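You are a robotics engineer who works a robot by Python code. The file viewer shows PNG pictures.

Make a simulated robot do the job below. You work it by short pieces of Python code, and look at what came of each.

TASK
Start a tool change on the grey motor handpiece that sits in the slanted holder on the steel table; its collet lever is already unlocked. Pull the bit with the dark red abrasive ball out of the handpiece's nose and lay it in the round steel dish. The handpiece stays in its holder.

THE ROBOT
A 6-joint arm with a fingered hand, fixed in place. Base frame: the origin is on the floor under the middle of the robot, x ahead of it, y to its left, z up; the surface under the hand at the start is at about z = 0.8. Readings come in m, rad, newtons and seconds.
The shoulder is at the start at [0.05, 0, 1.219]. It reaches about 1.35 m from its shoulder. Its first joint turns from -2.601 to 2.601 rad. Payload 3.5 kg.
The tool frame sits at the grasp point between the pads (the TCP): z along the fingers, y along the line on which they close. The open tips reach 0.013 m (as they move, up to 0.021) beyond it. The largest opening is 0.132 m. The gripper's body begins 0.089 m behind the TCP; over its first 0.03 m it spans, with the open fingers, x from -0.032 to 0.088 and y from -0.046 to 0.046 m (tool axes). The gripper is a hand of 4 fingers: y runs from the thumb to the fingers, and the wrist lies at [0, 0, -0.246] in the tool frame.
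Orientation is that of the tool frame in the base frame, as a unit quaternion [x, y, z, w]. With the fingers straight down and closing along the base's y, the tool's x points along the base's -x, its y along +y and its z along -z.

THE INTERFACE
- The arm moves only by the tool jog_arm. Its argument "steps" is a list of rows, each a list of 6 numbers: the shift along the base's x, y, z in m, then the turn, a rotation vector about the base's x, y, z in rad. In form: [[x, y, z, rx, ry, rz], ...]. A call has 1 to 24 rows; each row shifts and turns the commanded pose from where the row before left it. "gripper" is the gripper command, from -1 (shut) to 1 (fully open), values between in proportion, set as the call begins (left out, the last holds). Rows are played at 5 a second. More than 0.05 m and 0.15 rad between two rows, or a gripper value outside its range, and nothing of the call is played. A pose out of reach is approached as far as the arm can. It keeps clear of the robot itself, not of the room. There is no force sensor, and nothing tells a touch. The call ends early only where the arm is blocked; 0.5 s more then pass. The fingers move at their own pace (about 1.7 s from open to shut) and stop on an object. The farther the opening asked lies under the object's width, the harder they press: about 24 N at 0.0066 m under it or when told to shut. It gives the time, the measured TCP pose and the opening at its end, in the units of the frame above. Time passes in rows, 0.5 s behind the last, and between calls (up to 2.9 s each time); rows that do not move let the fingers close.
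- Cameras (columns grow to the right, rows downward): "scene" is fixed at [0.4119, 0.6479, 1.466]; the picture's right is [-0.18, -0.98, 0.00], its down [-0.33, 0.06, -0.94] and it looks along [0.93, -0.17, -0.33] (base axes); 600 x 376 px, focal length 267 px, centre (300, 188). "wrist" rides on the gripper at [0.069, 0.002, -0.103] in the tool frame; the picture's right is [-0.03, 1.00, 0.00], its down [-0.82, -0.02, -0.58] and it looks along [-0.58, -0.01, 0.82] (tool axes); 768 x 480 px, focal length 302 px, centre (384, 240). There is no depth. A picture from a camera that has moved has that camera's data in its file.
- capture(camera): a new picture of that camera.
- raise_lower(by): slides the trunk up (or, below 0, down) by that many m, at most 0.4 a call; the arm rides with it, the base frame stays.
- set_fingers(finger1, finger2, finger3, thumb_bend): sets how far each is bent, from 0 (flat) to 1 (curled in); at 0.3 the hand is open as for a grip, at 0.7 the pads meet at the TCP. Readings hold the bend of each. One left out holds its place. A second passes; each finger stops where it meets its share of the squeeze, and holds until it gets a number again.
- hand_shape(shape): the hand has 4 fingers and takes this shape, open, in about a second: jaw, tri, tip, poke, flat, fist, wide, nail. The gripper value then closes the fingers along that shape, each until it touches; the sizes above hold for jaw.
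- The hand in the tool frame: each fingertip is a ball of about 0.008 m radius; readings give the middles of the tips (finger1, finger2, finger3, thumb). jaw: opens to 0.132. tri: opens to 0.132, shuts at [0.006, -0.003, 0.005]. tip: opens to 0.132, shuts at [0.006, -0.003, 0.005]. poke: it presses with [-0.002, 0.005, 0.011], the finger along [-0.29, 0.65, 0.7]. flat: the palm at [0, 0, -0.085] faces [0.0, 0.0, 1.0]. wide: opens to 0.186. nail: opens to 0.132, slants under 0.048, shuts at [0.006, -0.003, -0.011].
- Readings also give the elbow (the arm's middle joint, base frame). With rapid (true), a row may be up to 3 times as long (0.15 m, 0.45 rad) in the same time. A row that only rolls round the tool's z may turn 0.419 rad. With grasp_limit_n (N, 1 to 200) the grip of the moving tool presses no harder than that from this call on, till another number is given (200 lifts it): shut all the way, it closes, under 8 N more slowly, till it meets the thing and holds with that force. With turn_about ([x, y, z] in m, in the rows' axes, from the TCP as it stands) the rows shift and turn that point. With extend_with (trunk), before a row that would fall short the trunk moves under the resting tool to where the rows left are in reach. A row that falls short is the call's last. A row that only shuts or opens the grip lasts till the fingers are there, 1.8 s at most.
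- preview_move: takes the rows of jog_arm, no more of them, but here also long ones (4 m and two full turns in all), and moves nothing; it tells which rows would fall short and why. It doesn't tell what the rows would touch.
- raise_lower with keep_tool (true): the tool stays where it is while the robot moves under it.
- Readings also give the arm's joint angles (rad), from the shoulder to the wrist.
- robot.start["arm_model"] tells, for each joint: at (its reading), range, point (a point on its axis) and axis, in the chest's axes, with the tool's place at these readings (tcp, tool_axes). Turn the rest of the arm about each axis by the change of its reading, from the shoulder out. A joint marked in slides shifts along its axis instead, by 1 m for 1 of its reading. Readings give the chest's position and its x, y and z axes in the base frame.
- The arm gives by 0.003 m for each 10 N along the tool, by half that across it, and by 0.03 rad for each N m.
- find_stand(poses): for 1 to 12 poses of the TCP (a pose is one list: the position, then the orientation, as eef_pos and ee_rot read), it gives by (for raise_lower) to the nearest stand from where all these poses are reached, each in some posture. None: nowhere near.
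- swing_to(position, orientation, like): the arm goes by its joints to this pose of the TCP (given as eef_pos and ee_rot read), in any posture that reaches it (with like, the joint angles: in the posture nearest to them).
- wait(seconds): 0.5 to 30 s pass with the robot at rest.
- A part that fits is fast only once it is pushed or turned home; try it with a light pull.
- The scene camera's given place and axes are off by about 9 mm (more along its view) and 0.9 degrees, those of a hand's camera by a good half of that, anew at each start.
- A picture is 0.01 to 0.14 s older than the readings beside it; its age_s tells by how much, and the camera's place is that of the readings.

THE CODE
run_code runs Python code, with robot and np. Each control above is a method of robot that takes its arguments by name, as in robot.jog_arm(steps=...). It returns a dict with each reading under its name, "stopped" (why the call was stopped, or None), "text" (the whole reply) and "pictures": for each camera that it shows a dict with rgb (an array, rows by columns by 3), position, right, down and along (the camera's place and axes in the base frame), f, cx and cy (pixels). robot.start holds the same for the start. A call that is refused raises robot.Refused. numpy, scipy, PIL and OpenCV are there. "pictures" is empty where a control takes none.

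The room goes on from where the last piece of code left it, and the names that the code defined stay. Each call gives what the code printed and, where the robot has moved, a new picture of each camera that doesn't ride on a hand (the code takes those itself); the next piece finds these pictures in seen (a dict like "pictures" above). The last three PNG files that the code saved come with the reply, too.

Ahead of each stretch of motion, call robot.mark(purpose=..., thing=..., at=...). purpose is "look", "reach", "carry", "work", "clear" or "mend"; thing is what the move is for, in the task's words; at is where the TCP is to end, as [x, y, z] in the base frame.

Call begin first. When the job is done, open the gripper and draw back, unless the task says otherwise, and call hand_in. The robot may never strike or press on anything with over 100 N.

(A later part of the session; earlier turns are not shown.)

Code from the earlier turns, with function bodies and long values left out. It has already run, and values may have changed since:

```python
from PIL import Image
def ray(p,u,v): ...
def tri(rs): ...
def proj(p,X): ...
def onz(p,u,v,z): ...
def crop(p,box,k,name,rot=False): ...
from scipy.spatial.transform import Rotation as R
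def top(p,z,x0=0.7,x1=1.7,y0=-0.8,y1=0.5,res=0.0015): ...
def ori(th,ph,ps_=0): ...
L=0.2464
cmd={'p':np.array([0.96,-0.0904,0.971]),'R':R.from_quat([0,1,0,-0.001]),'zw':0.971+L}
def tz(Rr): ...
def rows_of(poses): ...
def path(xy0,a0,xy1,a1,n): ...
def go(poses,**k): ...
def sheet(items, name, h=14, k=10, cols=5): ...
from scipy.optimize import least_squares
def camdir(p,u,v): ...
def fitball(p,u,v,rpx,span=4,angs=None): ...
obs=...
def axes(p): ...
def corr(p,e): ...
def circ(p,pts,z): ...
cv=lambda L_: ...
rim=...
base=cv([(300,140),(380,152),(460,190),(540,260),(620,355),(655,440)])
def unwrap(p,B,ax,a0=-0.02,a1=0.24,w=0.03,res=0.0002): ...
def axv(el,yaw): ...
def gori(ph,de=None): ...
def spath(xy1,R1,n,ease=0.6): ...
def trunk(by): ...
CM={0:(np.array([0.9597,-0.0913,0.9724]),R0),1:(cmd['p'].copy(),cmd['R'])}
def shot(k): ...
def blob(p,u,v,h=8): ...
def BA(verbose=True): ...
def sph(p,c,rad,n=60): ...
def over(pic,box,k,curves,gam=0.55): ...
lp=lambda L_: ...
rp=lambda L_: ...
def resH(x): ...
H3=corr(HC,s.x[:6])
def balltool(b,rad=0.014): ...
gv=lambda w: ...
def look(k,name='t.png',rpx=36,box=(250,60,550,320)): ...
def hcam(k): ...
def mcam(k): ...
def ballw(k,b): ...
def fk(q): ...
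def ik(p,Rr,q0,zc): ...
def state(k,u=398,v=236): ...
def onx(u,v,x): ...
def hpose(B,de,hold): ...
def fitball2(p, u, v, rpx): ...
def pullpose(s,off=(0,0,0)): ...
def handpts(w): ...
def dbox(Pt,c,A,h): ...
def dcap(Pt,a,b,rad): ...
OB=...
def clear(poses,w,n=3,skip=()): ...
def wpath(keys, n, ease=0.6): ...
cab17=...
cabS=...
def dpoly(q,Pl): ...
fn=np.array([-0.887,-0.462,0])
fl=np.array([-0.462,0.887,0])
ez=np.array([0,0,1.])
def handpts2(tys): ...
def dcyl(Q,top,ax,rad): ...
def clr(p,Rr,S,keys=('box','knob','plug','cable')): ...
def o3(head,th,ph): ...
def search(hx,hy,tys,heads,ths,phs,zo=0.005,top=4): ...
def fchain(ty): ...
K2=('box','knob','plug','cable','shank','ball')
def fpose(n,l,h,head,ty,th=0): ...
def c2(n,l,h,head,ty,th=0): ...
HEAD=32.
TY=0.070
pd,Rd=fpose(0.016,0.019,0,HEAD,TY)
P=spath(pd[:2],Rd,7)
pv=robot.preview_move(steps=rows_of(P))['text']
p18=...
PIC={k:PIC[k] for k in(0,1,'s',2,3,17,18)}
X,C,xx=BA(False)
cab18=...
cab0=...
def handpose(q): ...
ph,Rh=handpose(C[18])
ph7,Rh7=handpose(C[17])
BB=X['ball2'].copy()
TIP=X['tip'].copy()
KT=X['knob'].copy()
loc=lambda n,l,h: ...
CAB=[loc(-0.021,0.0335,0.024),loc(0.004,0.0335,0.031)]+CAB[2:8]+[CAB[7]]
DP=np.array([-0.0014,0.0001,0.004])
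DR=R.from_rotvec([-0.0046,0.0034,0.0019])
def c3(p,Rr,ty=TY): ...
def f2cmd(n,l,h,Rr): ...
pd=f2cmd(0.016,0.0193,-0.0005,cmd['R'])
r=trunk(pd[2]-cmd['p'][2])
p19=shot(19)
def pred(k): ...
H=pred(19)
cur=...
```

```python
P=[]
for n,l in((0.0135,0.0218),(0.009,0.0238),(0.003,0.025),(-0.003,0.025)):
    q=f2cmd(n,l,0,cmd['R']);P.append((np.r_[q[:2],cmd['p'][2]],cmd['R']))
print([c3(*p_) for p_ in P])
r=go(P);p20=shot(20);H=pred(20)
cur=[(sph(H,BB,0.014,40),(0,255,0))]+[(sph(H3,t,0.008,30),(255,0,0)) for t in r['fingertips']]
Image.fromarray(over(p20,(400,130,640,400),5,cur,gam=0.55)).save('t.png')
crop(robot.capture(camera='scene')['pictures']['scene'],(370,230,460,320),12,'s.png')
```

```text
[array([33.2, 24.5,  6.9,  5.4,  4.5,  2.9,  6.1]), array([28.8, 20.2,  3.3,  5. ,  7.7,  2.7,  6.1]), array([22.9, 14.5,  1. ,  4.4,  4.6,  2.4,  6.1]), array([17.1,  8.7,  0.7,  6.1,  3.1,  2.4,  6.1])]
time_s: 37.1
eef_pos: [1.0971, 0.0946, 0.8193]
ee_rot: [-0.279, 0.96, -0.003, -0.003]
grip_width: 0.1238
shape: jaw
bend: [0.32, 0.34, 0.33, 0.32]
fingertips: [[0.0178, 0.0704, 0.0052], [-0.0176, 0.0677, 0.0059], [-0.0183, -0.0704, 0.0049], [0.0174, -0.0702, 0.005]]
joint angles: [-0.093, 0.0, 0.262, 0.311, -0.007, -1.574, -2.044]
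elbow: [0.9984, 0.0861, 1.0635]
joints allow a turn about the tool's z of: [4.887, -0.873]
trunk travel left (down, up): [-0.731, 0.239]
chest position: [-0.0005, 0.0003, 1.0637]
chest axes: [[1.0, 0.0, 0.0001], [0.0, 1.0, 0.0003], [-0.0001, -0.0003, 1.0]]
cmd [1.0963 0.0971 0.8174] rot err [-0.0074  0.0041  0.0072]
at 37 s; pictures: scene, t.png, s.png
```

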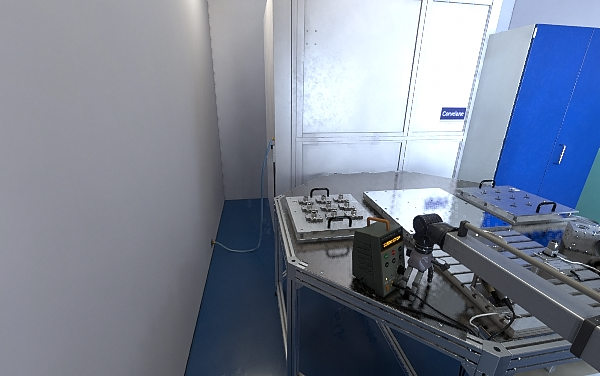

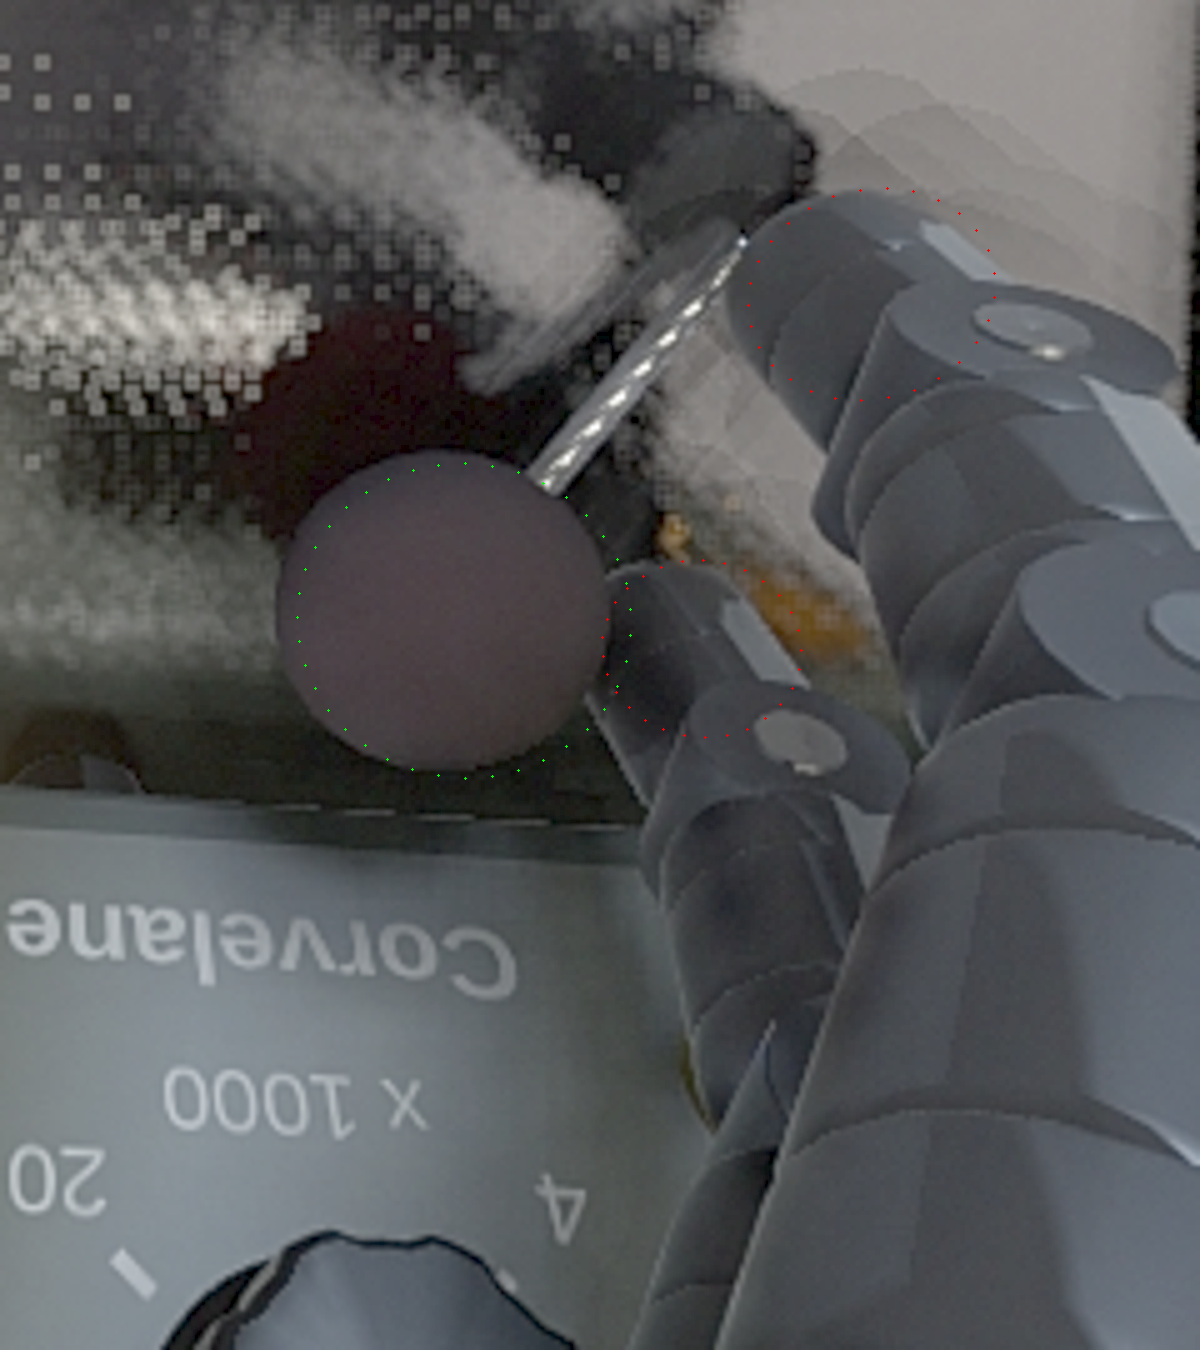

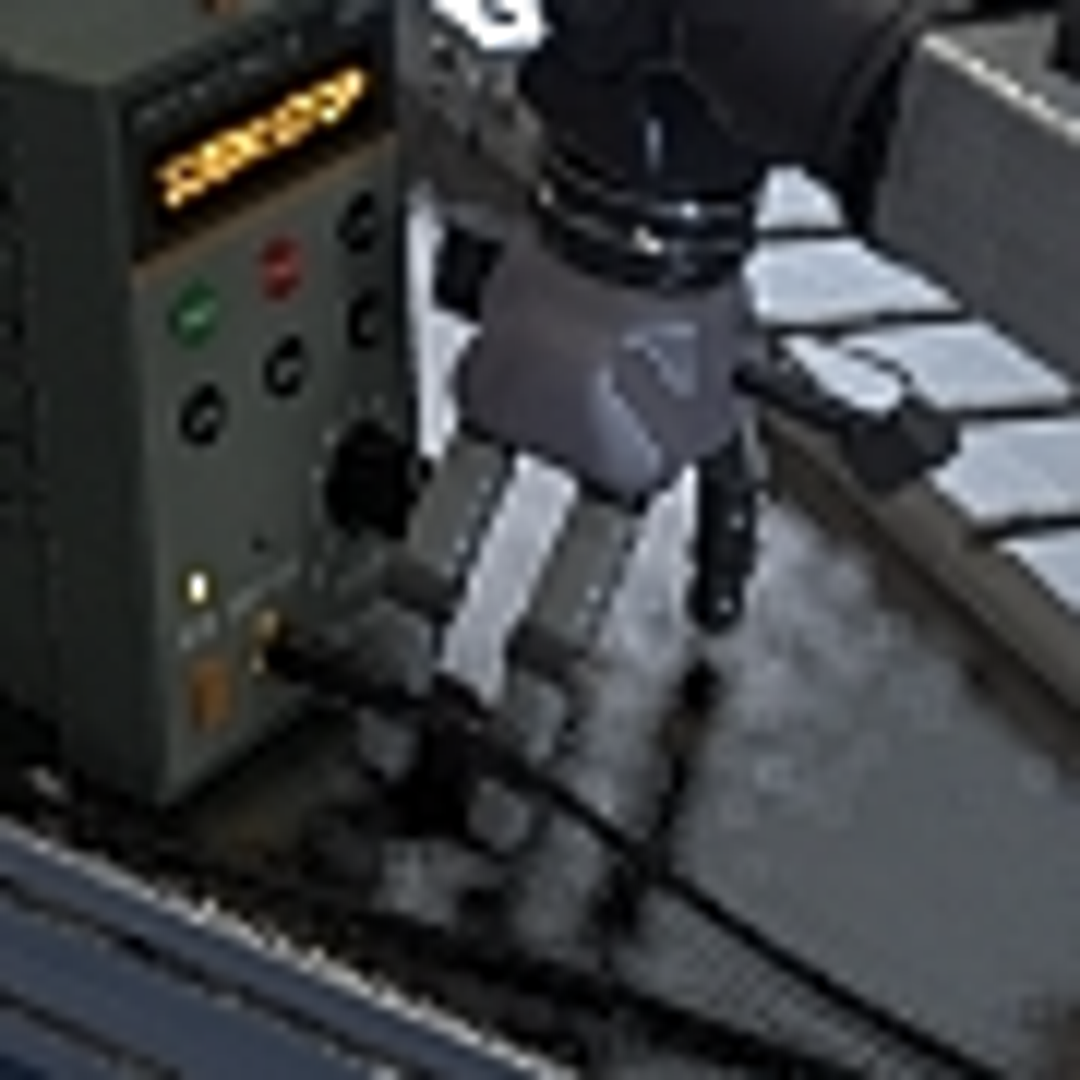

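```python
r=robot.jog_arm(steps=[[0,0,0,0,0,0]]*5,gripper=gv(0.036),grasp_limit_n=5);print(r['text'])
p21=shot(21)
Image.fromarray(over(p21,(250,110,590,370),4,[(sph(H3,t,0.008,30),(255,0,0)) for t in r['fingertips']],gam=0.55)).save('t.png')
crop(robot.capture(camera='scene')['pictures']['scene'],(370,230,460,320),12,'s.png')
```

```text
time_s: 40.0
eef_pos: [1.0966, 0.0959, 0.8188]
ee_rot: [-0.276, 0.961, -0.003, -0.003]
grip_width: 0.0355
shape: jaw
bend: [0.59, 0.59, 0.59, 0.59]
fingertips: [[0.0182, 0.0251, 0.0047], [-0.0179, 0.0253, 0.0054], [-0.0184, -0.0259, 0.0049], [0.0179, -0.0263, 0.005]]
joint angles: [-0.094, 0.0, 0.262, 0.311, -0.007, -1.574, -2.039]
elbow: [0.9987, 0.0867, 1.0665]
joints allow a turn about the tool's z of: [4.887, -0.873]
trunk travel left (down, up): [-0.731, 0.239]
chest position: [-0.0004, 0.0006, 1.0637]
chest axes: [[1.0, 0.0, 0.0], [0.0, 1.0, 0.0], [0.0, 0.0, 1.0]]
at 40 s; pictures: scene, t.png, s.png
```

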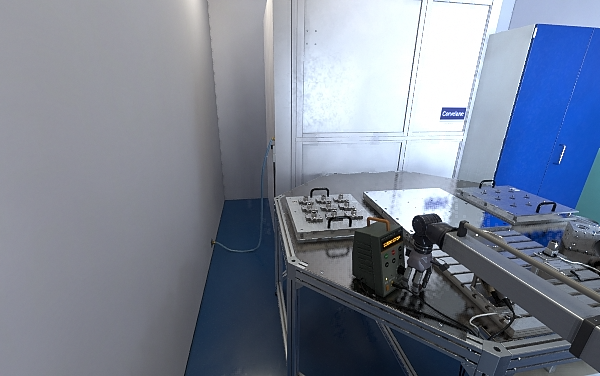

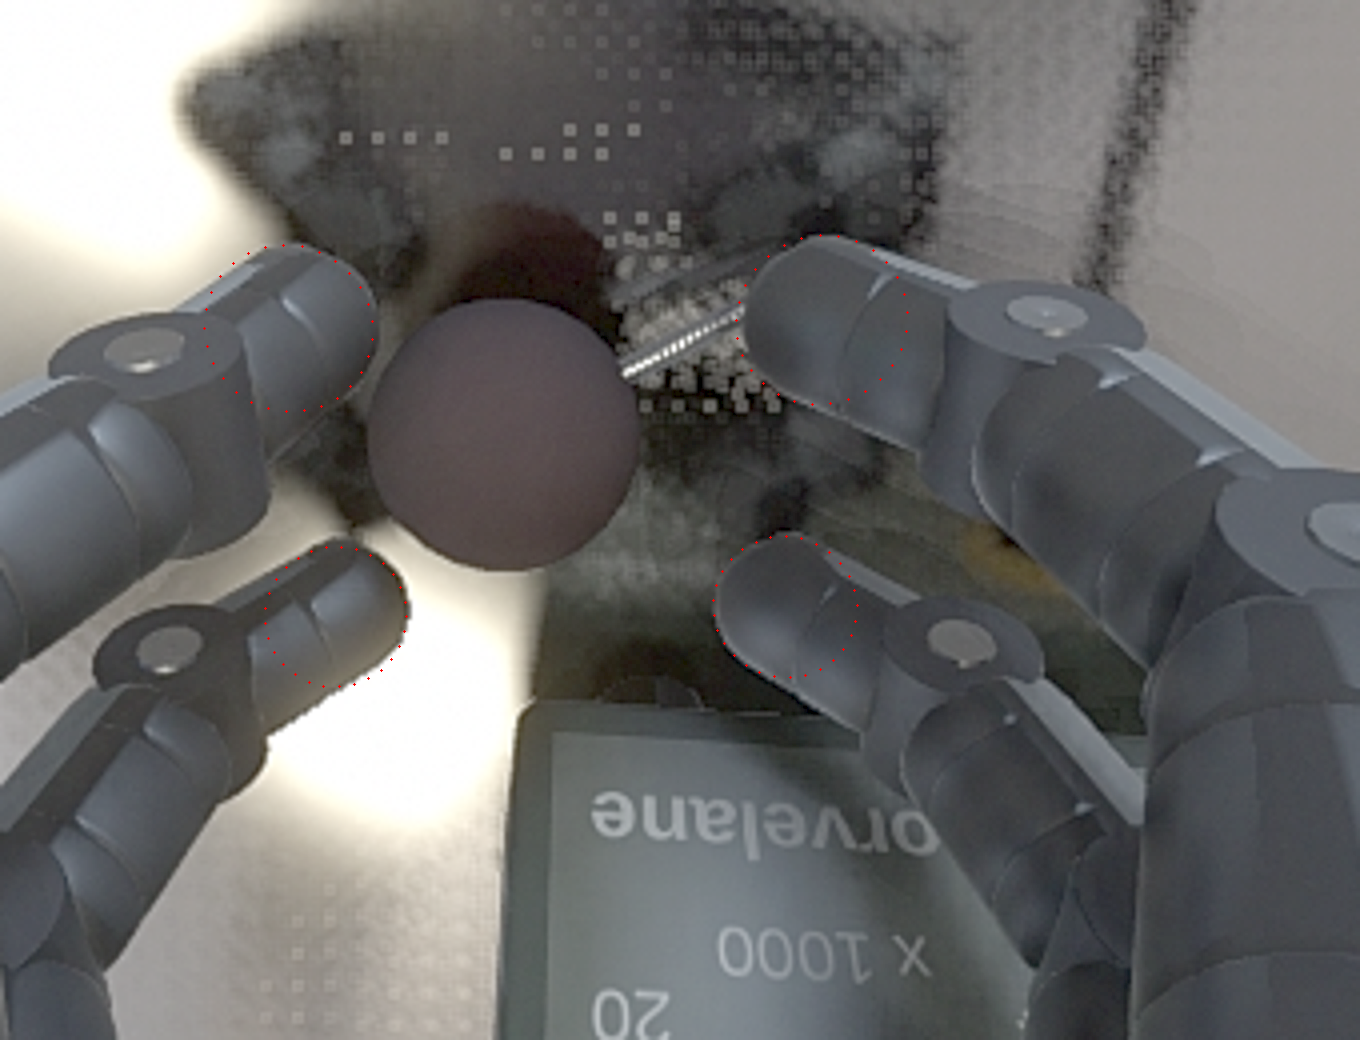

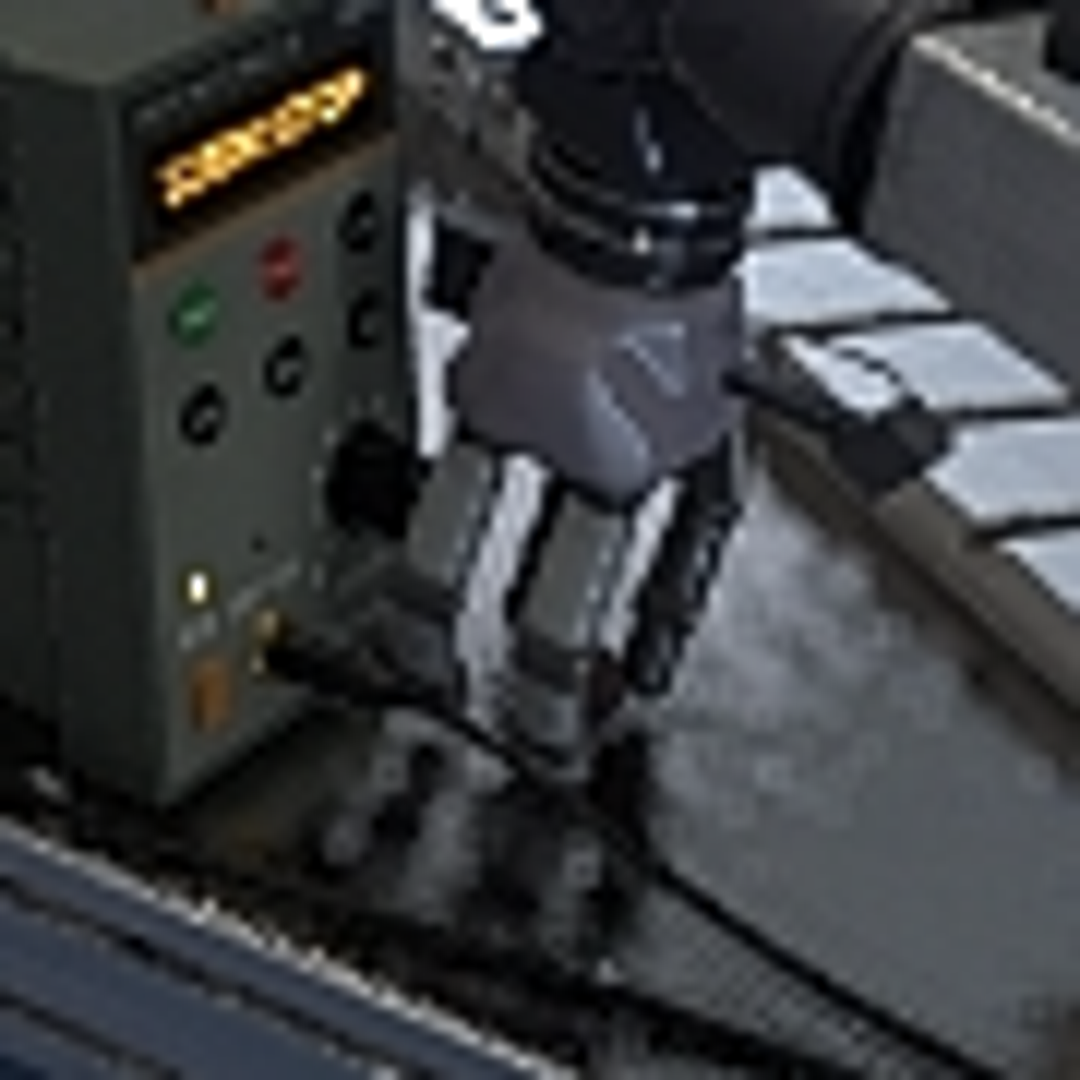

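```python
H=pred(21);B2=onz(H,376.1,218.7,BB[2]);s1=onz(H,436.3,187.5,BB[2]-0.0095)
ph=cmd['p']+DP;Rh=DR*cmd['R'];bt=Rh.inv().apply(B2-ph);st=Rh.inv().apply(s1-B2);print(B2,bt,st,np.degrees(np.arctan2(st[0],st[1])))
sd=(s1-B2);sd[2]=0;sd/=np.linalg.norm(sd);BBold=BB.copy();TIP=B2+0.038*sd-0.0127*ez;BB=B2
Rn=ori(0,0,HEAD+16);pn=B2-DP;pn[2]=cmd['p'][2]
P=spath(pn[:2],Rn,4)
print(K2);print([c3(*p_,ty=t_) for p_,t_ in zip(P,(0.024,0.021,0.018,0.017))],c3(pn-[0,0,0.004],Rn,0.017),c3(pn-[0,0,0.004],Rn,0.010))
```

```text
[1.09292368 0.08898069 0.81661438] [ 0.00599642 -0.00586139  0.0047866 ] [0.00926086 0.02541565 0.00949622] 20.02053477162865
('box', 'knob', 'plug', 'cable', 'shank', 'ball')
[array([ 15.9,  10.4, -10.3,  24.6,   0.9,   1.4,   6.2]), array([ 17.6,  15.4, -12.2,  26.3,   2.9,   1.6,   6.2]), array([ 16.6,  20.3, -13.7,  28.7,   6. ,   1.9,   6.2]), array([ 16.7,  23.4, -14.9,  30. ,   8.2,   2.7,   6.2])] [ 16.   22.6 -13.1  28.8   7.4   3.1   2.2] [ 15.1  21.2 -12.7  32.    7.8  -1.    2.2]
at 40 s; pictures: none, as the robot has not moved
```

```python
PLUG=BBold+0.002*fn+0.0335*fl+0.030*ez;OB['plug']=lambda Q:dcap(Q,X['sock'],PLUG,0.0075)
Rn=ori(0,0,HEAD+8);P=spath(pn[:2],Rn,3);print([c3(*p_,ty=t_) for p_,t_ in zip(P,(0.024,0.02,0.018))],c3(pn-[0,0,0.004],Rn,0.010))
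robot.mark(purpose='reach',thing='bit with the dark red abrasive ball',at=[float(a) for a in pn-[0,0,0.004]])
r=go(P,gripper=gv(0.019),grasp_limit_n=3)
r=trunk(-0.004);p22=shot(22)
Image.fromarray(over(p22,(270,130,520,330),5,[(sph(H3,t,0.008,30),(255,0,0)) for t in r['fingertips']]+[(sph(pred(22),BB,0.014,40),(0,255,0))],gam=0.55)).save('t.png')
```

```text
[array([16.1, 10.1, 20.9, 25.3,  1. ,  2.2,  6.2]), array([19.2, 14.4, 24.2, 28.4,  3.3,  2.5,  6.2]), array([20.2, 17.4, 26.5, 30.4,  5.8,  3.4,  6.2])] [16.7 15.8 28.6 32.8  5.9 -1.   2.2]
time_s: 41.2
eef_pos: [1.0953, 0.0883, 0.8186]
ee_rot: [-0.341, 0.94, -0.003, 0.0]
grip_width: 0.0227
shape: jaw
bend: [0.65, 0.66, 0.66, 0.63]
fingertips: [[0.018, 0.0179, 0.0045], [-0.0179, 0.0164, 0.0039], [-0.0176, -0.0161, 0.0033], [0.0171, -0.018, 0.0048]]
joint angles: [-0.086, 0.0, 0.26, 0.307, -0.005, -1.567, -2.182]
elbow: [0.9944, 0.0791, 1.0647]
joints allow a turn about the tool's z of: [5.061, -0.698]
trunk travel left (down, up): [-0.731, 0.239]
chest position: [-0.0006, -0.0002, 1.0657]
chest axes: [[1.0, 0.0, -0.0002], [0.0, 1.0, 0.0], [0.0002, 0.0, 1.0]]
cmd [1.0943 0.0889 0.8174] rot err [-0.0056 -0.0021 -0.0021]
time_s: 42.0
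eef_pos: [1.0951, 0.0874, 0.8167]
ee_rot: [-0.34, 0.94, -0.004, 0.0]
grip_width: 0.0183
shape: jaw
bend: [0.64, 0.64, 0.64, 0.65]
fingertips: [[0.0182, 0.017, 0.0045], [-0.0186, 0.0169, 0.0054], [-0.018, -0.0178, 0.0045], [0.0178, -0.0164, 0.0063]]
joint angles: [-0.086, 0.0, 0.26, 0.307, -0.005, -1.569, -2.18]
elbow: [0.9945, 0.0826, 1.0614]
trunk travel left (down, up): [-0.727, 0.243]
chest position: [-0.0007, 0.0005, 1.0617]
chest axes: [[1.0, 0.0, 0.0001], [0.0, 1.0, 0.0], [-0.0001, 0.0, 1.0]]
cmd [1.0943 0.0889 0.8134]
at 42 s; pictures: scene, t.png
```

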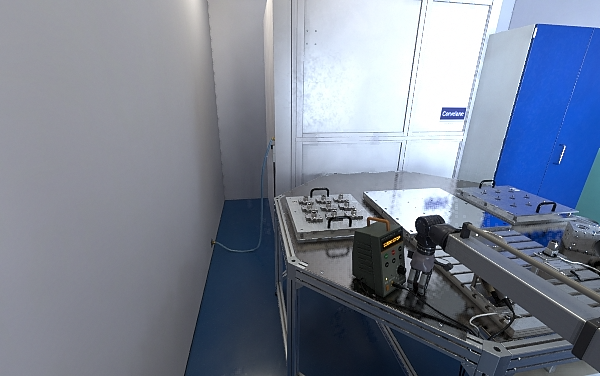

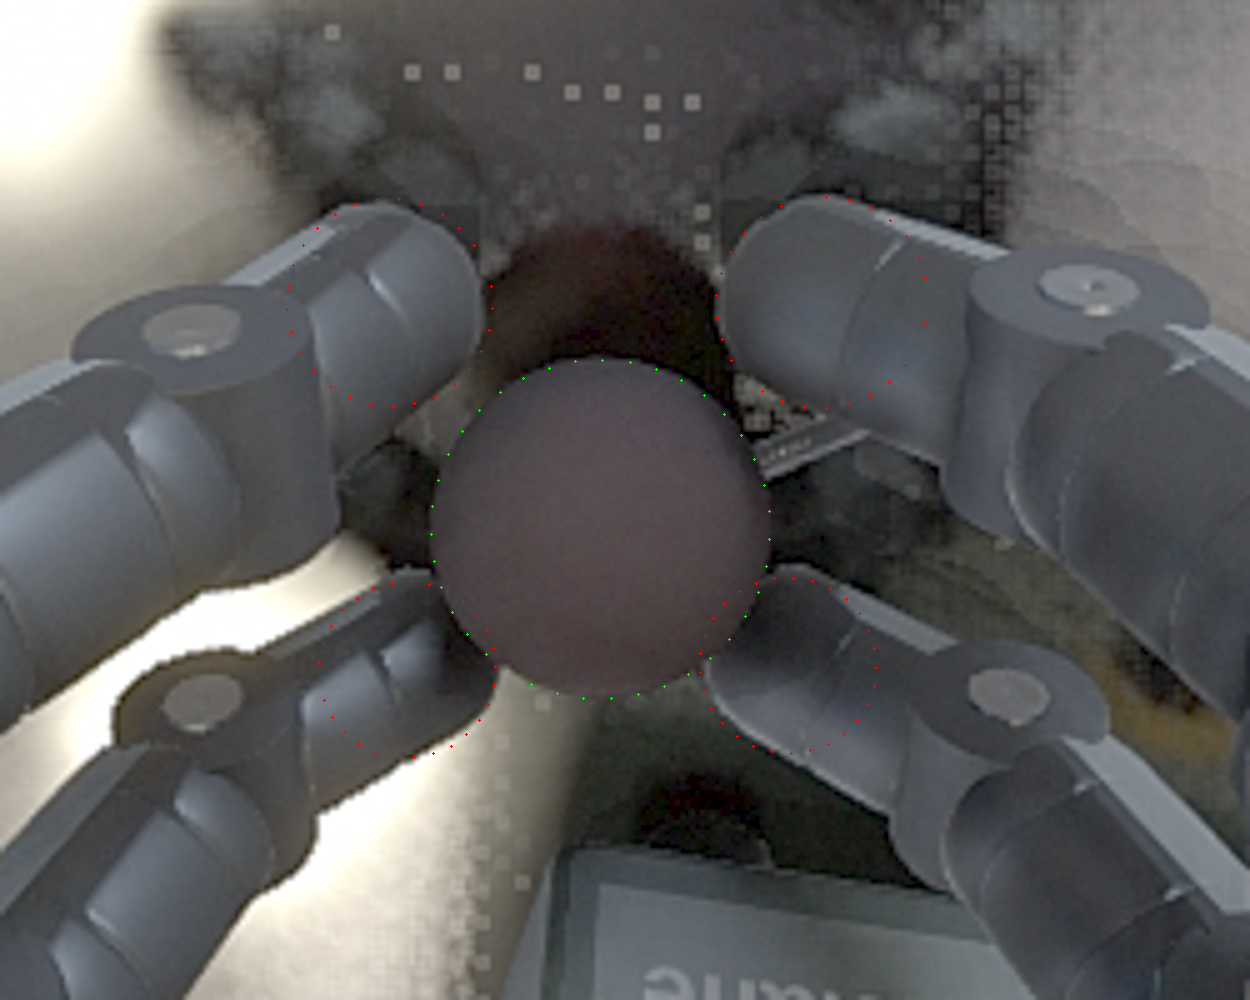

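```python
r=robot.jog_arm(steps=[[0,0,0,0,0,0]]*5,gripper=gv(0.002),grasp_limit_n=3);print(r['text'])
def view(k,gam=0.55,extra=()):
    p=shot(k)
    Image.fromarray(over(p,(270,130,520,330),5,[(sph(H3,t,0.008,30),(255,0,0)) for t in r['fingertips']]+[(sph(H3,[0,0,z],0.014,40),c) for z,c in((0.001,(0,255,0)),(-0.004,(255,255,0)))]+list(extra),gam=gam)).save('t.png');return p
p23=view(23)
```

```text
time_s: 43.5
eef_pos: [1.0952, 0.0874, 0.8166]
ee_rot: [-0.34, 0.94, -0.004, 0.0]
grip_width: 0.0
shape: jaw
bend: [0.7, 0.7, 0.71, 0.7]
fingertips: [[0.018, 0.0078, 0.0062], [-0.0172, 0.0066, 0.005], [-0.0184, -0.0068, 0.0048], [0.0185, -0.0054, 0.0072]]
joint angles: [-0.086, 0.0, 0.26, 0.307, -0.005, -1.569, -2.18]
elbow: [0.9945, 0.0826, 1.0614]
joints allow a turn about the tool's z of: [5.061, -0.698]
trunk travel left (down, up): [-0.727, 0.243]
chest position: [-0.0006, 0.0005, 1.0618]
chest axes: [[1.0, 0.0, 0.0], [0.0, 1.0, 0.0], [0.0, 0.0, 1.0]]
at 44 s; pictures: scene, t.png
```

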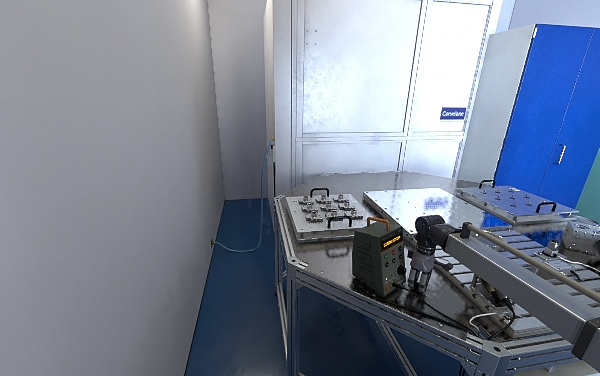

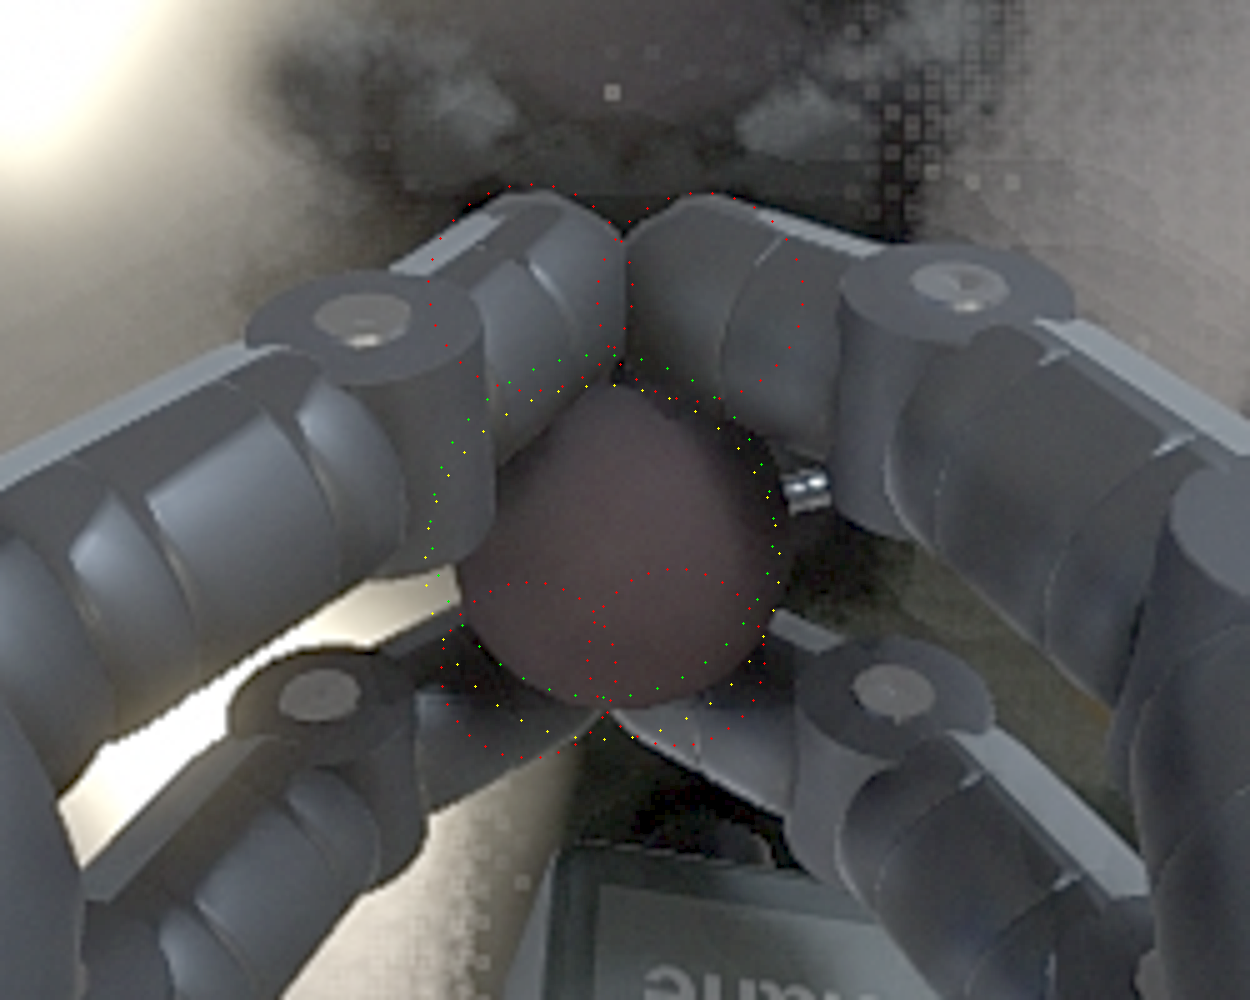

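```python
robot.mark(purpose='carry',thing='bit with the dark red abrasive ball',at=[1.275,-0.355,0.853])
r=trunk(0.02);p24=shot(24);r=robot.wait(seconds=1.5);print(r['text']);p25=view(25)
Image.fromarray(np.hstack([over(p,(335,175,455,295),5,[],gam=0.5) for p in(p23,p24,p25)])).save('w.png')
crop(robot.capture(camera='scene')['pictures']['scene'],(370,230,460,320),10,'s.png')
```

```text
time_s: 44.3
eef_pos: [1.0952, 0.087, 0.8351]
ee_rot: [-0.34, 0.94, -0.004, 0.0]
grip_width: 0.0
shape: jaw
bend: [0.7, 0.7, 0.71, 0.7]
fingertips: [[0.018, 0.0078, 0.0062], [-0.0172, 0.0066, 0.005], [-0.0184, -0.0068, 0.0048], [0.0185, -0.0054, 0.0072]]
joint angles: [-0.086, 0.0, 0.26, 0.307, -0.005, -1.569, -2.18]
elbow: [0.9943, 0.0801, 1.0841]
trunk travel left (down, up): [-0.747, 0.223]
chest position: [-0.0001, 0.0004, 1.0824]
chest axes: [[1.0, 0.0, 0.0], [0.0, 1.0, 0.0], [0.0, 0.0, 1.0]]
cmd [1.0943 0.0889 0.8334]
time_s: 45.8
eef_pos: [1.0945, 0.0875, 0.8352]
ee_rot: [-0.34, 0.94, -0.004, 0.0]
grip_width: 0.0
shape: jaw
bend: [0.7, 0.7, 0.71, 0.7]
fingertips: [[0.018, 0.0078, 0.0062], [-0.0172, 0.0066, 0.005], [-0.0184, -0.0068, 0.0048], [0.0185, -0.0054, 0.0072]]
joint angles: [-0.086, 0.0, 0.26, 0.307, -0.005, -1.569, -2.18]
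elbow: [0.9957, 0.0776, 1.0833]
trunk travel left (down, up): [-0.747, 0.223]
chest position: [-0.0003, 0.0014, 1.082]
chest axes: [[1.0, 0.0, 0.0], [0.0, 1.0, 0.0], [0.0, 0.0, 1.0]]
at 46 s; pictures: scene, t.png, w.png, s.png
```

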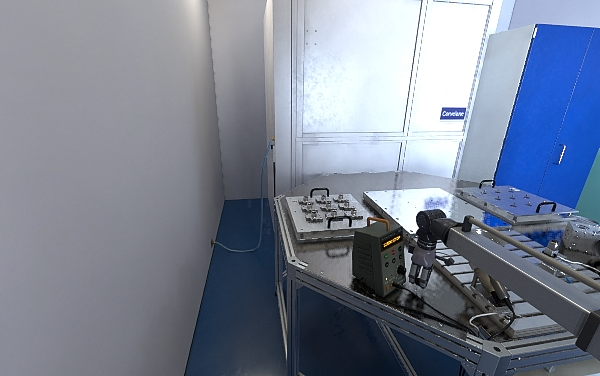

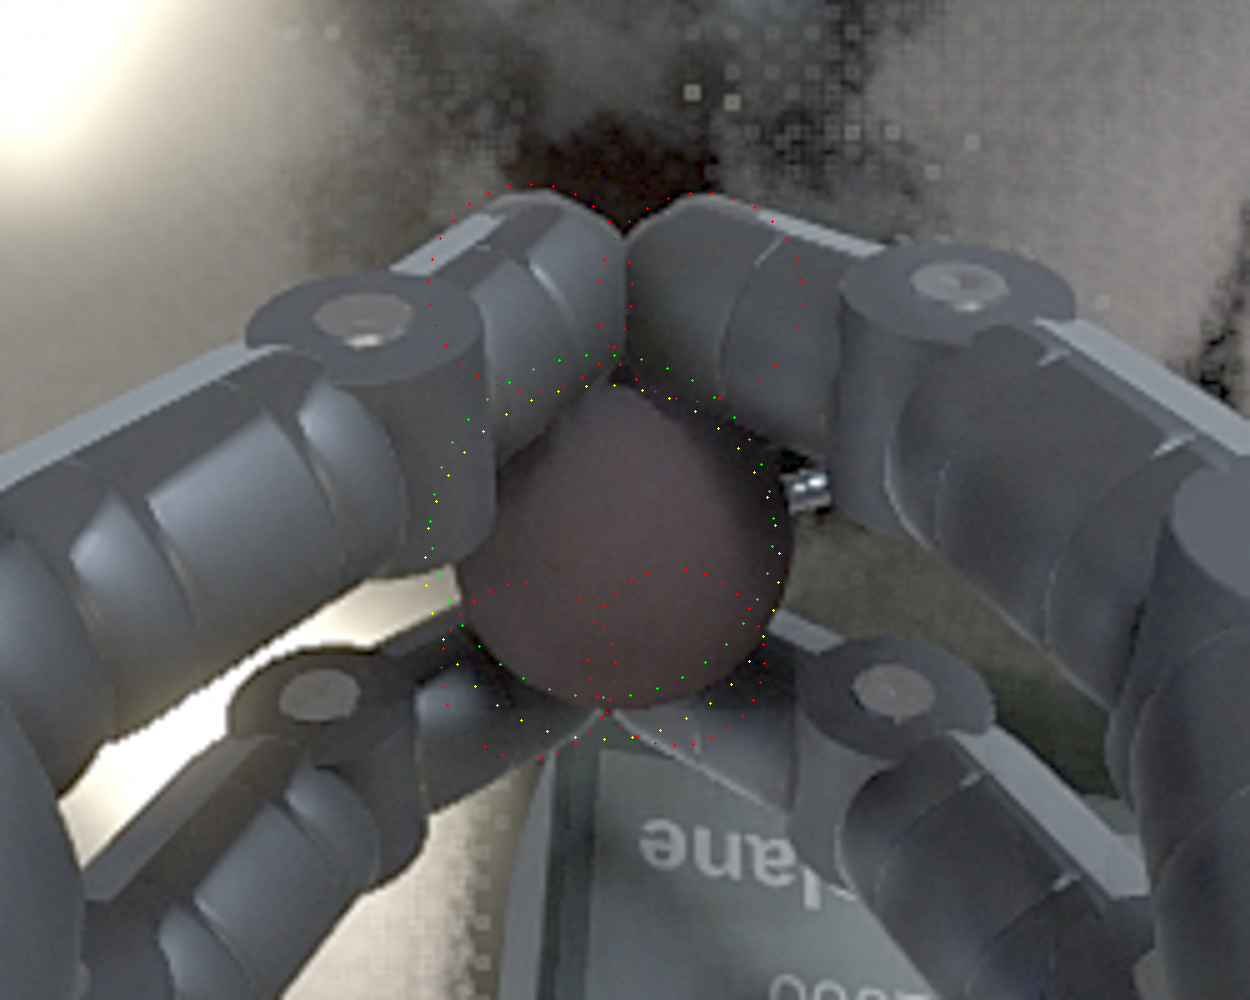

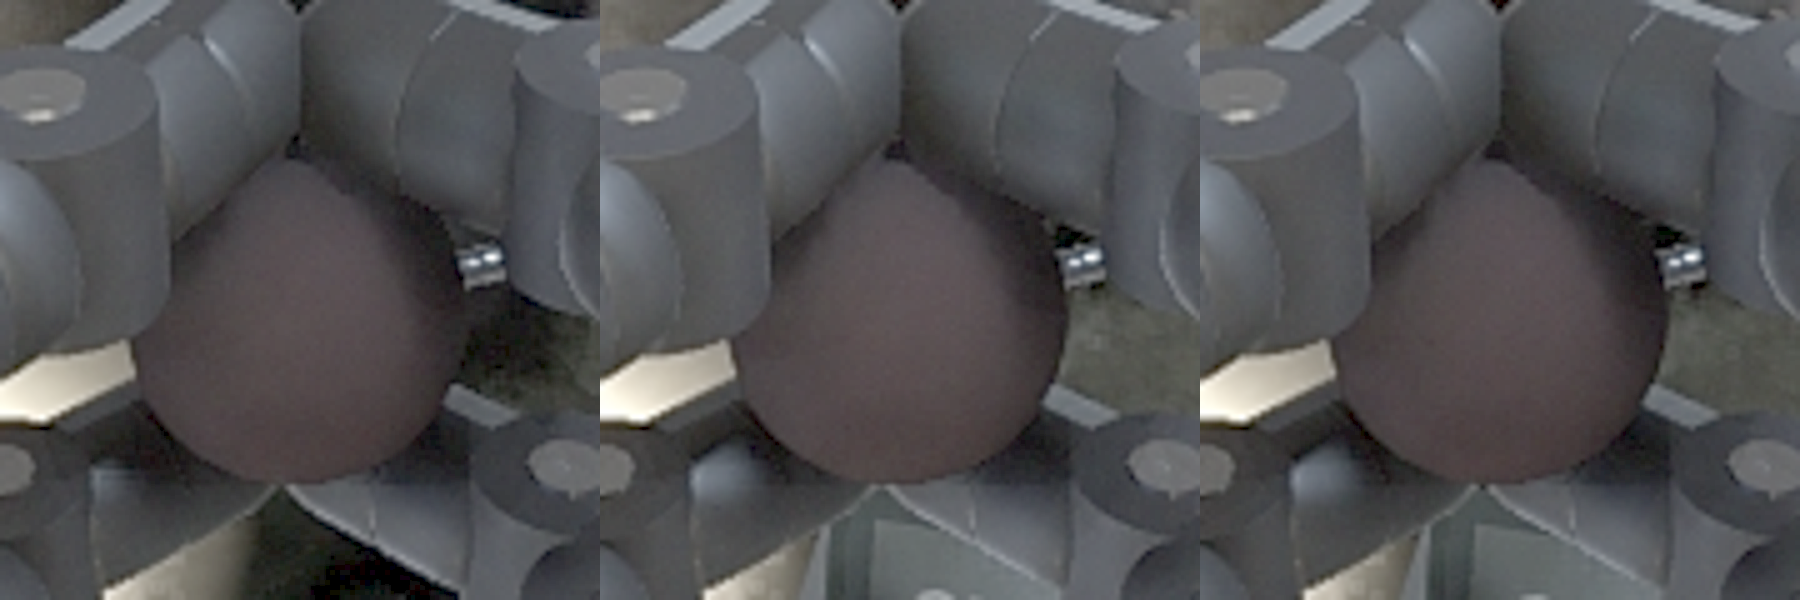

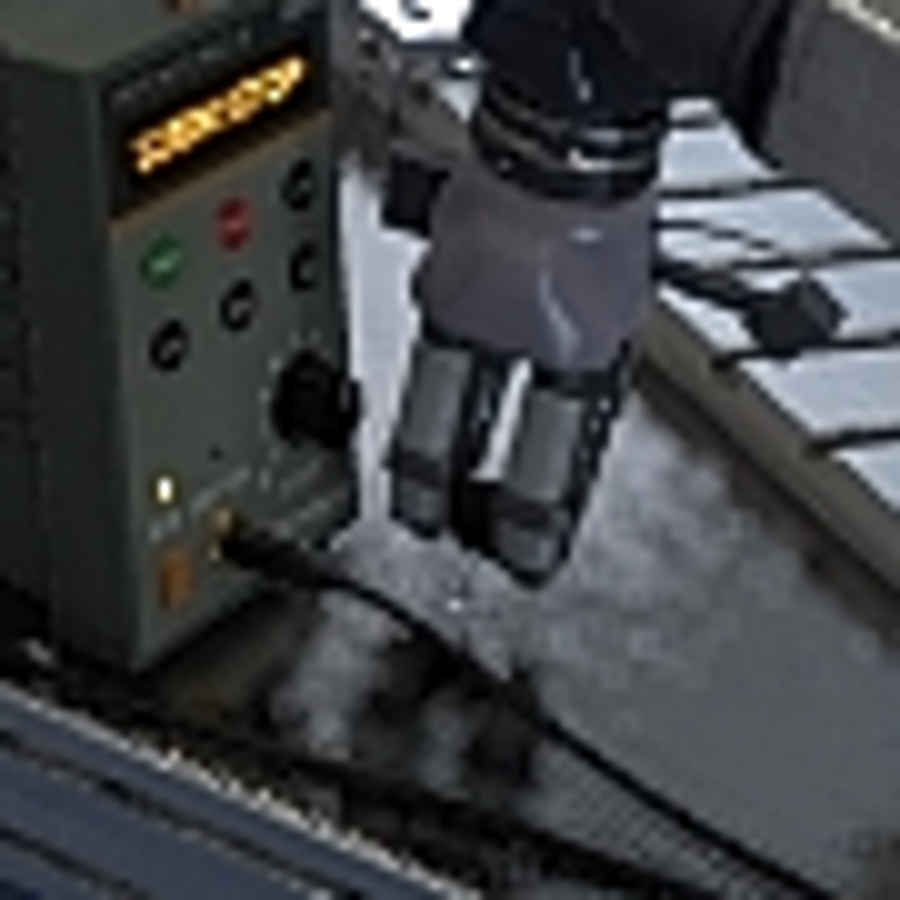

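```python
rim3=[(a/2,b/2) for a,b in((466,85),(480,125),(520,170),(570,205),(630,227),(680,232),(696,212),(650,150),(590,100),(540,72),(495,60))]
base3=[(a/2,b/2) for a,b in((530,30),(570,41),(620,70),(670,108),(694,145))]
def resD(x):
    rr=[]
    for k,pts,z,rad in((1,rim,x[2],x[3]),(3,rim3,x[2],x[3]),(1,base,x[4],x[5]),(3,base3,x[4],x[5])):
        Cc=np.array([[x[0]+rad*np.cos(t),x[1]+rad*np.sin(t),z] for t in np.linspace(0,2*np.pi,73)]);U=np.array([proj(C[k],q) for q in Cc])
        rr+=[dpoly(np.array(q),U) for q in pts]
    return np.r_[rr,(x[4]-0.8335)/0.002]
s=least_squares(resD,[1.287,-0.358,0.862,0.074,0.8335,0.065],loss='soft_l1',x_scale=0.001);DS=s.x;print(DS.round(4),np.abs(s.fun).mean())
def dishd(Q):
    rr=np.linalg.norm(Q[:,:2]-DS[:2],axis=1);P2=np.c_[rr,Q[:,2],np.zeros(len(Q))]
    return np.minimum(dcap(P2,[DS[5]-0.002,DS[4],0],[DS[3]-0.001,DS[2],0],0.0015),dcap(P2,[0,DS[4]+0.001,0],[DS[5],DS[4]+0.001,0],0.001))
OB['dish']=dishd;OB.pop('ball',None);OB.pop('shank',None)
def clear2(poses,ty,n=5):
    S=np.vstack([handpts2([ty]*4),[[0.008,0.038,0.013,0.002]]]);best={}
    for i,(p,Rr) in enumerate(poses):
        Q=p+DP+(DR*Rr).apply(S[:,:3])
        for k,f in OB.items():
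            d=f(Q)-S[:,3];j=d.argmin()
            if k not in best or d[j]<best[k][0]:best[k]=(round(float(d[j]),4),i,S[j,:3].round(3).tolist())
    return sorted(best.items(),key=lambda a:a[1][0])[:n]
az=np.degrees(np.arctan2(DS[1],DS[0]-0.05));TH=43.;rb=1.104+L*np.sin(np.radians(TH))
xyF=np.array([0.05,0])+rb*np.array([np.cos(np.radians(az)),np.sin(np.radians(az))]);print(az,np.hypot(DS[0]-0.05,DS[1]),rb,xyF)
P=wpath([([1.112,0.045],ori(9,0,27)),([1.19,0.005],ori(26,0,7)),([1.275,-0.075],ori(39,0,-3)),([1.293,-0.215],ori(42,0,-10)),(xyF,ori(TH,0,az))],24,ease=0.7)
rw=np.array(rows_of(P));print(np.linalg.norm(rw[:,:3],axis=1).round(3),np.linalg.norm(rw[:,3:],axis=1).max());print(np.round([p for p,_ in P[::3]],3))
print(clear2(P,0.008,8));print(robot.preview_move(steps=rows_of(P))['text'])
for dz in(-0.035,-0.04,-0.043):print(dz,clear2([(P[-1][0]+[0,0,dz],P[-1][1])],0.008,2),clear2([(P[-1][0]+[0,0,dz],P[-1][1])],0.02,2))
```

```text
[ 1.2804 -0.3557  0.8681  0.0748  0.8381  0.0644] 0.8049213457276512
-16.12285852691945 1.2807945495470445 1.2720443959193997 [ 1.27201291 -0.35324411]
[0.007 0.01  0.012 0.013 0.015 0.017 0.02  0.024 0.027 0.031 0.032 0.033
 0.033 0.033 0.033 0.033 0.031 0.029 0.027 0.024 0.021 0.017 0.014 0.01 ] 0.1090766138075221
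[[ 1.096  0.082  0.833]
 [ 1.108  0.05   0.836]
 [ 1.149  0.022  0.846]
 [ 1.219 -0.013  0.868]
 [ 1.28  -0.086  0.89 ]
 [ 1.295 -0.183  0.896]
 [ 1.287 -0.27   0.898]
 [ 1.276 -0.33   0.899]]
[('dish', (0.0087, 19, [0.018, 0.008, 0.005])), ('knob', (0.0175, 0, [-0.018, 0.031, -0.029])), ('table', (0.0202, 1, [0.008, 0.038, 0.013])), ('box', (0.0237, 0, [-0.018, 0.008, 0.005])), ('stand', (0.0291, 9, [0.08, -0.015, -0.097])), ('plate', (0.0324, 11, [0.018, -0.008, 0.005])), ('clamp', (0.0383, 8, [0.08, -0.015, -0.115])), ('wing', (0.0412, 5, [0.08, -0.015, -0.115]))]
every row is in reach
fingertips at the last pose, as now bent (base frame): [[1.266, -0.344, 0.885], [1.291, -0.352, 0.91], [1.287, -0.365, 0.91], [1.262, -0.356, 0.884]]
-0.035 [('dish', (0.0045, 0, [0.018, 0.008, 0.005])), ('plate', (0.0116, 0, [0.018, 0.008, 0.005]))] [('dish', (0.0044, 0, [0.018, 0.02, 0.005])), ('plate', (0.0115, 0, [0.018, 0.02, 0.005]))]
-0.04 [('dish', (-0.0005, 0, [0.018, 0.008, 0.005])), ('plate', (0.0066, 0, [0.018, 0.008, 0.005]))] [('dish', (-0.0006, 0, [0.018, 0.02, 0.005])), ('plate', (0.0065, 0, [0.018, 0.02, 0.005]))]
-0.043 [('dish', (-0.0035, 0, [0.018, 0.008, 0.005])), ('plate', (0.0036, 0, [0.018, 0.008, 0.005]))] [('dish', (-0.0036, 0, [0.018, 0.02, 0.005])), ('plate', (0.0035, 0, [0.018, 0.02, 0.005]))]
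at 46 s; pictures: scene
```

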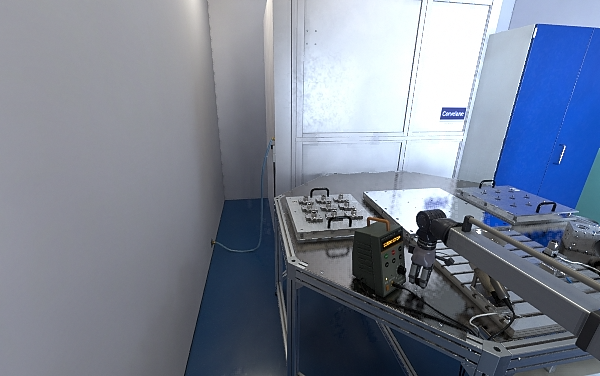

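```python
TH=45.5;rb=1.103+L*np.sin(np.radians(TH));xyF=np.array([0.05,0])+rb*np.array([np.cos(np.radians(az)),np.sin(np.radians(az))])
P=wpath([([1.112,0.045],ori(9,0,27)),([1.19,0.005],ori(26,0,7)),([1.277,-0.075],ori(40,0,-3)),([1.301,-0.215],ori(45,0,-10)),(xyF,ori(TH,0,az))],24,ease=0.7)
print(clear2(P,0.008,5));pv=robot.preview_move(steps=rows_of(P))['text'];print(pv)
if pv.startswith('every row'):
    robot.mark(purpose='carry',thing='bit with the dark red abrasive ball',at=[float(xyF[0]),float(xyF[1]),0.866])
    r=go(P);p26=shot(26);H=pred(26)
    ring=lambda H,z,rad:[proj(H,[DS[0]+rad*np.cos(t),DS[1]+rad*np.sin(t),z]) for t in np.linspace(0,2*np.pi,90)]
    Image.fromarray(over(p26,(0,0,768,480),2,[(ring(H,DS[2],DS[3]),(255,0,0)),(ring(H,DS[4]+0.002,DS[5]-0.002),(0,255,0))],gam=0.8)).save('w.png')
    Image.fromarray(np.hstack([over(p,(335,175,455,295),5,[],gam=0.5) for p in(p25,p26)])).save('t.png')
    crop(robot.capture(camera='scene')['pictures']['scene'],(440,190,580,310),9,'s.png')
```

```text
[('dish', (0.0169, 19, [0.018, 0.008, 0.005])), ('knob', (0.0175, 0, [-0.018, 0.031, -0.029])), ('table', (0.0202, 1, [0.008, 0.038, 0.013])), ('box', (0.0237, 0, [-0.018, 0.008, 0.005])), ('stand', (0.0292, 9, [0.08, -0.015, -0.097]))]
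would fall short: row 16 (row 16: joint 2 at its end (1 is at the shoulder); short by 0.011 m and 0.017 rad; no clear posture reaches the last pose from here; with extend_with the robot looks for a place from which the rows are in reach)
fingertips at the last pose, as now bent (base frame): [[1.273, -0.346, 0.892], [1.297, -0.354, 0.918], [1.293, -0.367, 0.918], [1.269, -0.359, 0.891]]
at 46 s; pictures: scene
```

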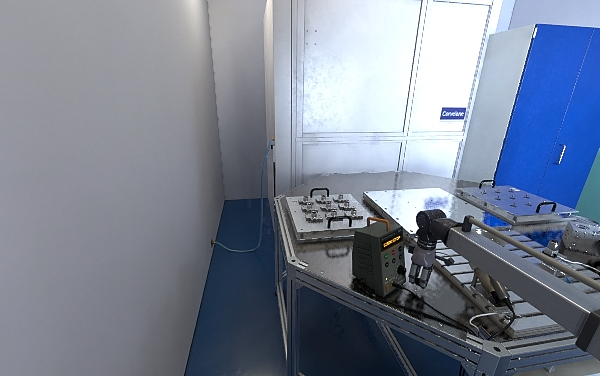

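```python
wr=lambda P:np.array([np.linalg.norm((p-L*Rr.as_matrix()[:,2])[:2]-[0.05,0]) for p,Rr in P])
print(wr(P).round(4))
TH=45.;rb=1.099+L*np.sin(np.radians(TH));xyF=np.array([0.05,0])+rb*np.array([np.cos(np.radians(az)),np.sin(np.radians(az))])
P=wpath([([1.112,0.045],ori(9,0,27)),([1.185,0.005],ori(26,0,7)),([1.268,-0.075],ori(40,0,-3)),([1.29,-0.215],ori(44.5,0,-10)),(xyF,ori(TH,0,az))],24,ease=0.7)
print(wr(P).round(4));print(clear2(P,0.008,6));print(robot.preview_move(steps=rows_of(P))['text'])
```

```text
[1.0447 1.0401 1.0349 1.0298 1.0259 1.0239 1.0246 1.0281 1.0347 1.0437
 1.0542 1.0648 1.0743 1.0818 1.0876 1.092  1.0951 1.0973 1.0988 1.1
 1.101  1.1018 1.1025 1.103 ]
[1.0448 1.0403 1.0352 1.0301 1.0258 1.0229 1.0223 1.0243 1.0294 1.0372
 1.0467 1.0566 1.0654 1.0724 1.0779 1.0823 1.0858 1.0886 1.091  1.0931
 1.0949 1.0966 1.098  1.099 ]
[('dish', (0.0152, 19, [0.018, 0.008, 0.005])), ('knob', (0.0174, 0, [-0.018, 0.031, -0.029])), ('table', (0.0202, 1, [0.008, 0.038, 0.013])), ('box', (0.0236, 0, [-0.018, 0.008, 0.005])), ('stand', (0.0266, 9, [0.08, -0.015, -0.097])), ('plate', (0.0337, 10, [0.018, -0.008, 0.005]))]
every row is in reach
fingertips at the last pose, as now bent (base frame): [[1.268, -0.345, 0.89], [1.292, -0.353, 0.916], [1.288, -0.366, 0.916], [1.264, -0.357, 0.89]]
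at 46 s; pictures: scene
```

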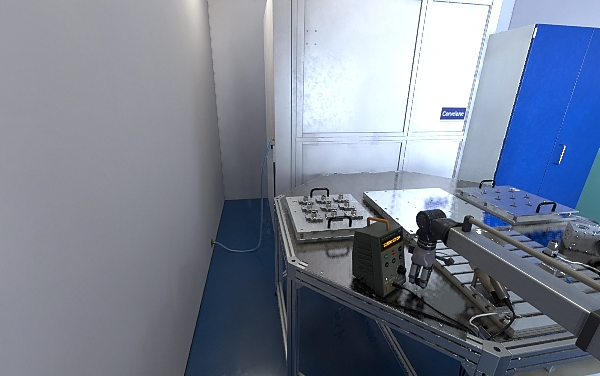

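```python
def trim(P,dz):
    zs=np.array([p[2] for p,_ in P]);w=np.sqrt(np.clip((zs-cmd['p'][2])/(zs[-1]-cmd['p'][2]),0,1))
    return [(p+[0,0,dz*wi],Rr) for (p,Rr),wi in zip(P,w)]
for dz in(-0.005,-0.004,-0.003,-0.002,-0.001,0,0.001,0.002,0.003,0.004,0.005):print(dz,robot.preview_move(steps=rows_of(trim(P,dz)))['text'].split('\n')[0][:110])
```

```text
-0.005 would fall short: row 9 (row 9: the arm can't take that pose from this posture; short by 0.009 m and 0.035 rad
-0.004 every row is in reach
-0.003 every row is in reach
-0.002 every row is in reach
-0.001 every row is in reach
0 every row is in reach
0.001 would fall short: row 14 (row 14: the arm is stretched; short by 0.012 m and 0.017 rad; no clear posture reach
0.002 would fall short: row 14 (row 14: the arm is stretched; short by 0.035 m and 0.035 rad; no clear posture reach
0.003 would fall short: row 12, 16 (row 12: the arm is stretched; short by 0.023 m and 0.035 rad; no clear posture r
0.004 would fall short: row 10, 13 (row 10: the arm can't take that pose from this posture; short by 0.021 m and 0.0
0.005 would fall short: row 8, 11, 14 (row 8: the arm can't take that pose from this posture; short by 0.013 m and 0
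at 46 s; pictures: scene
```

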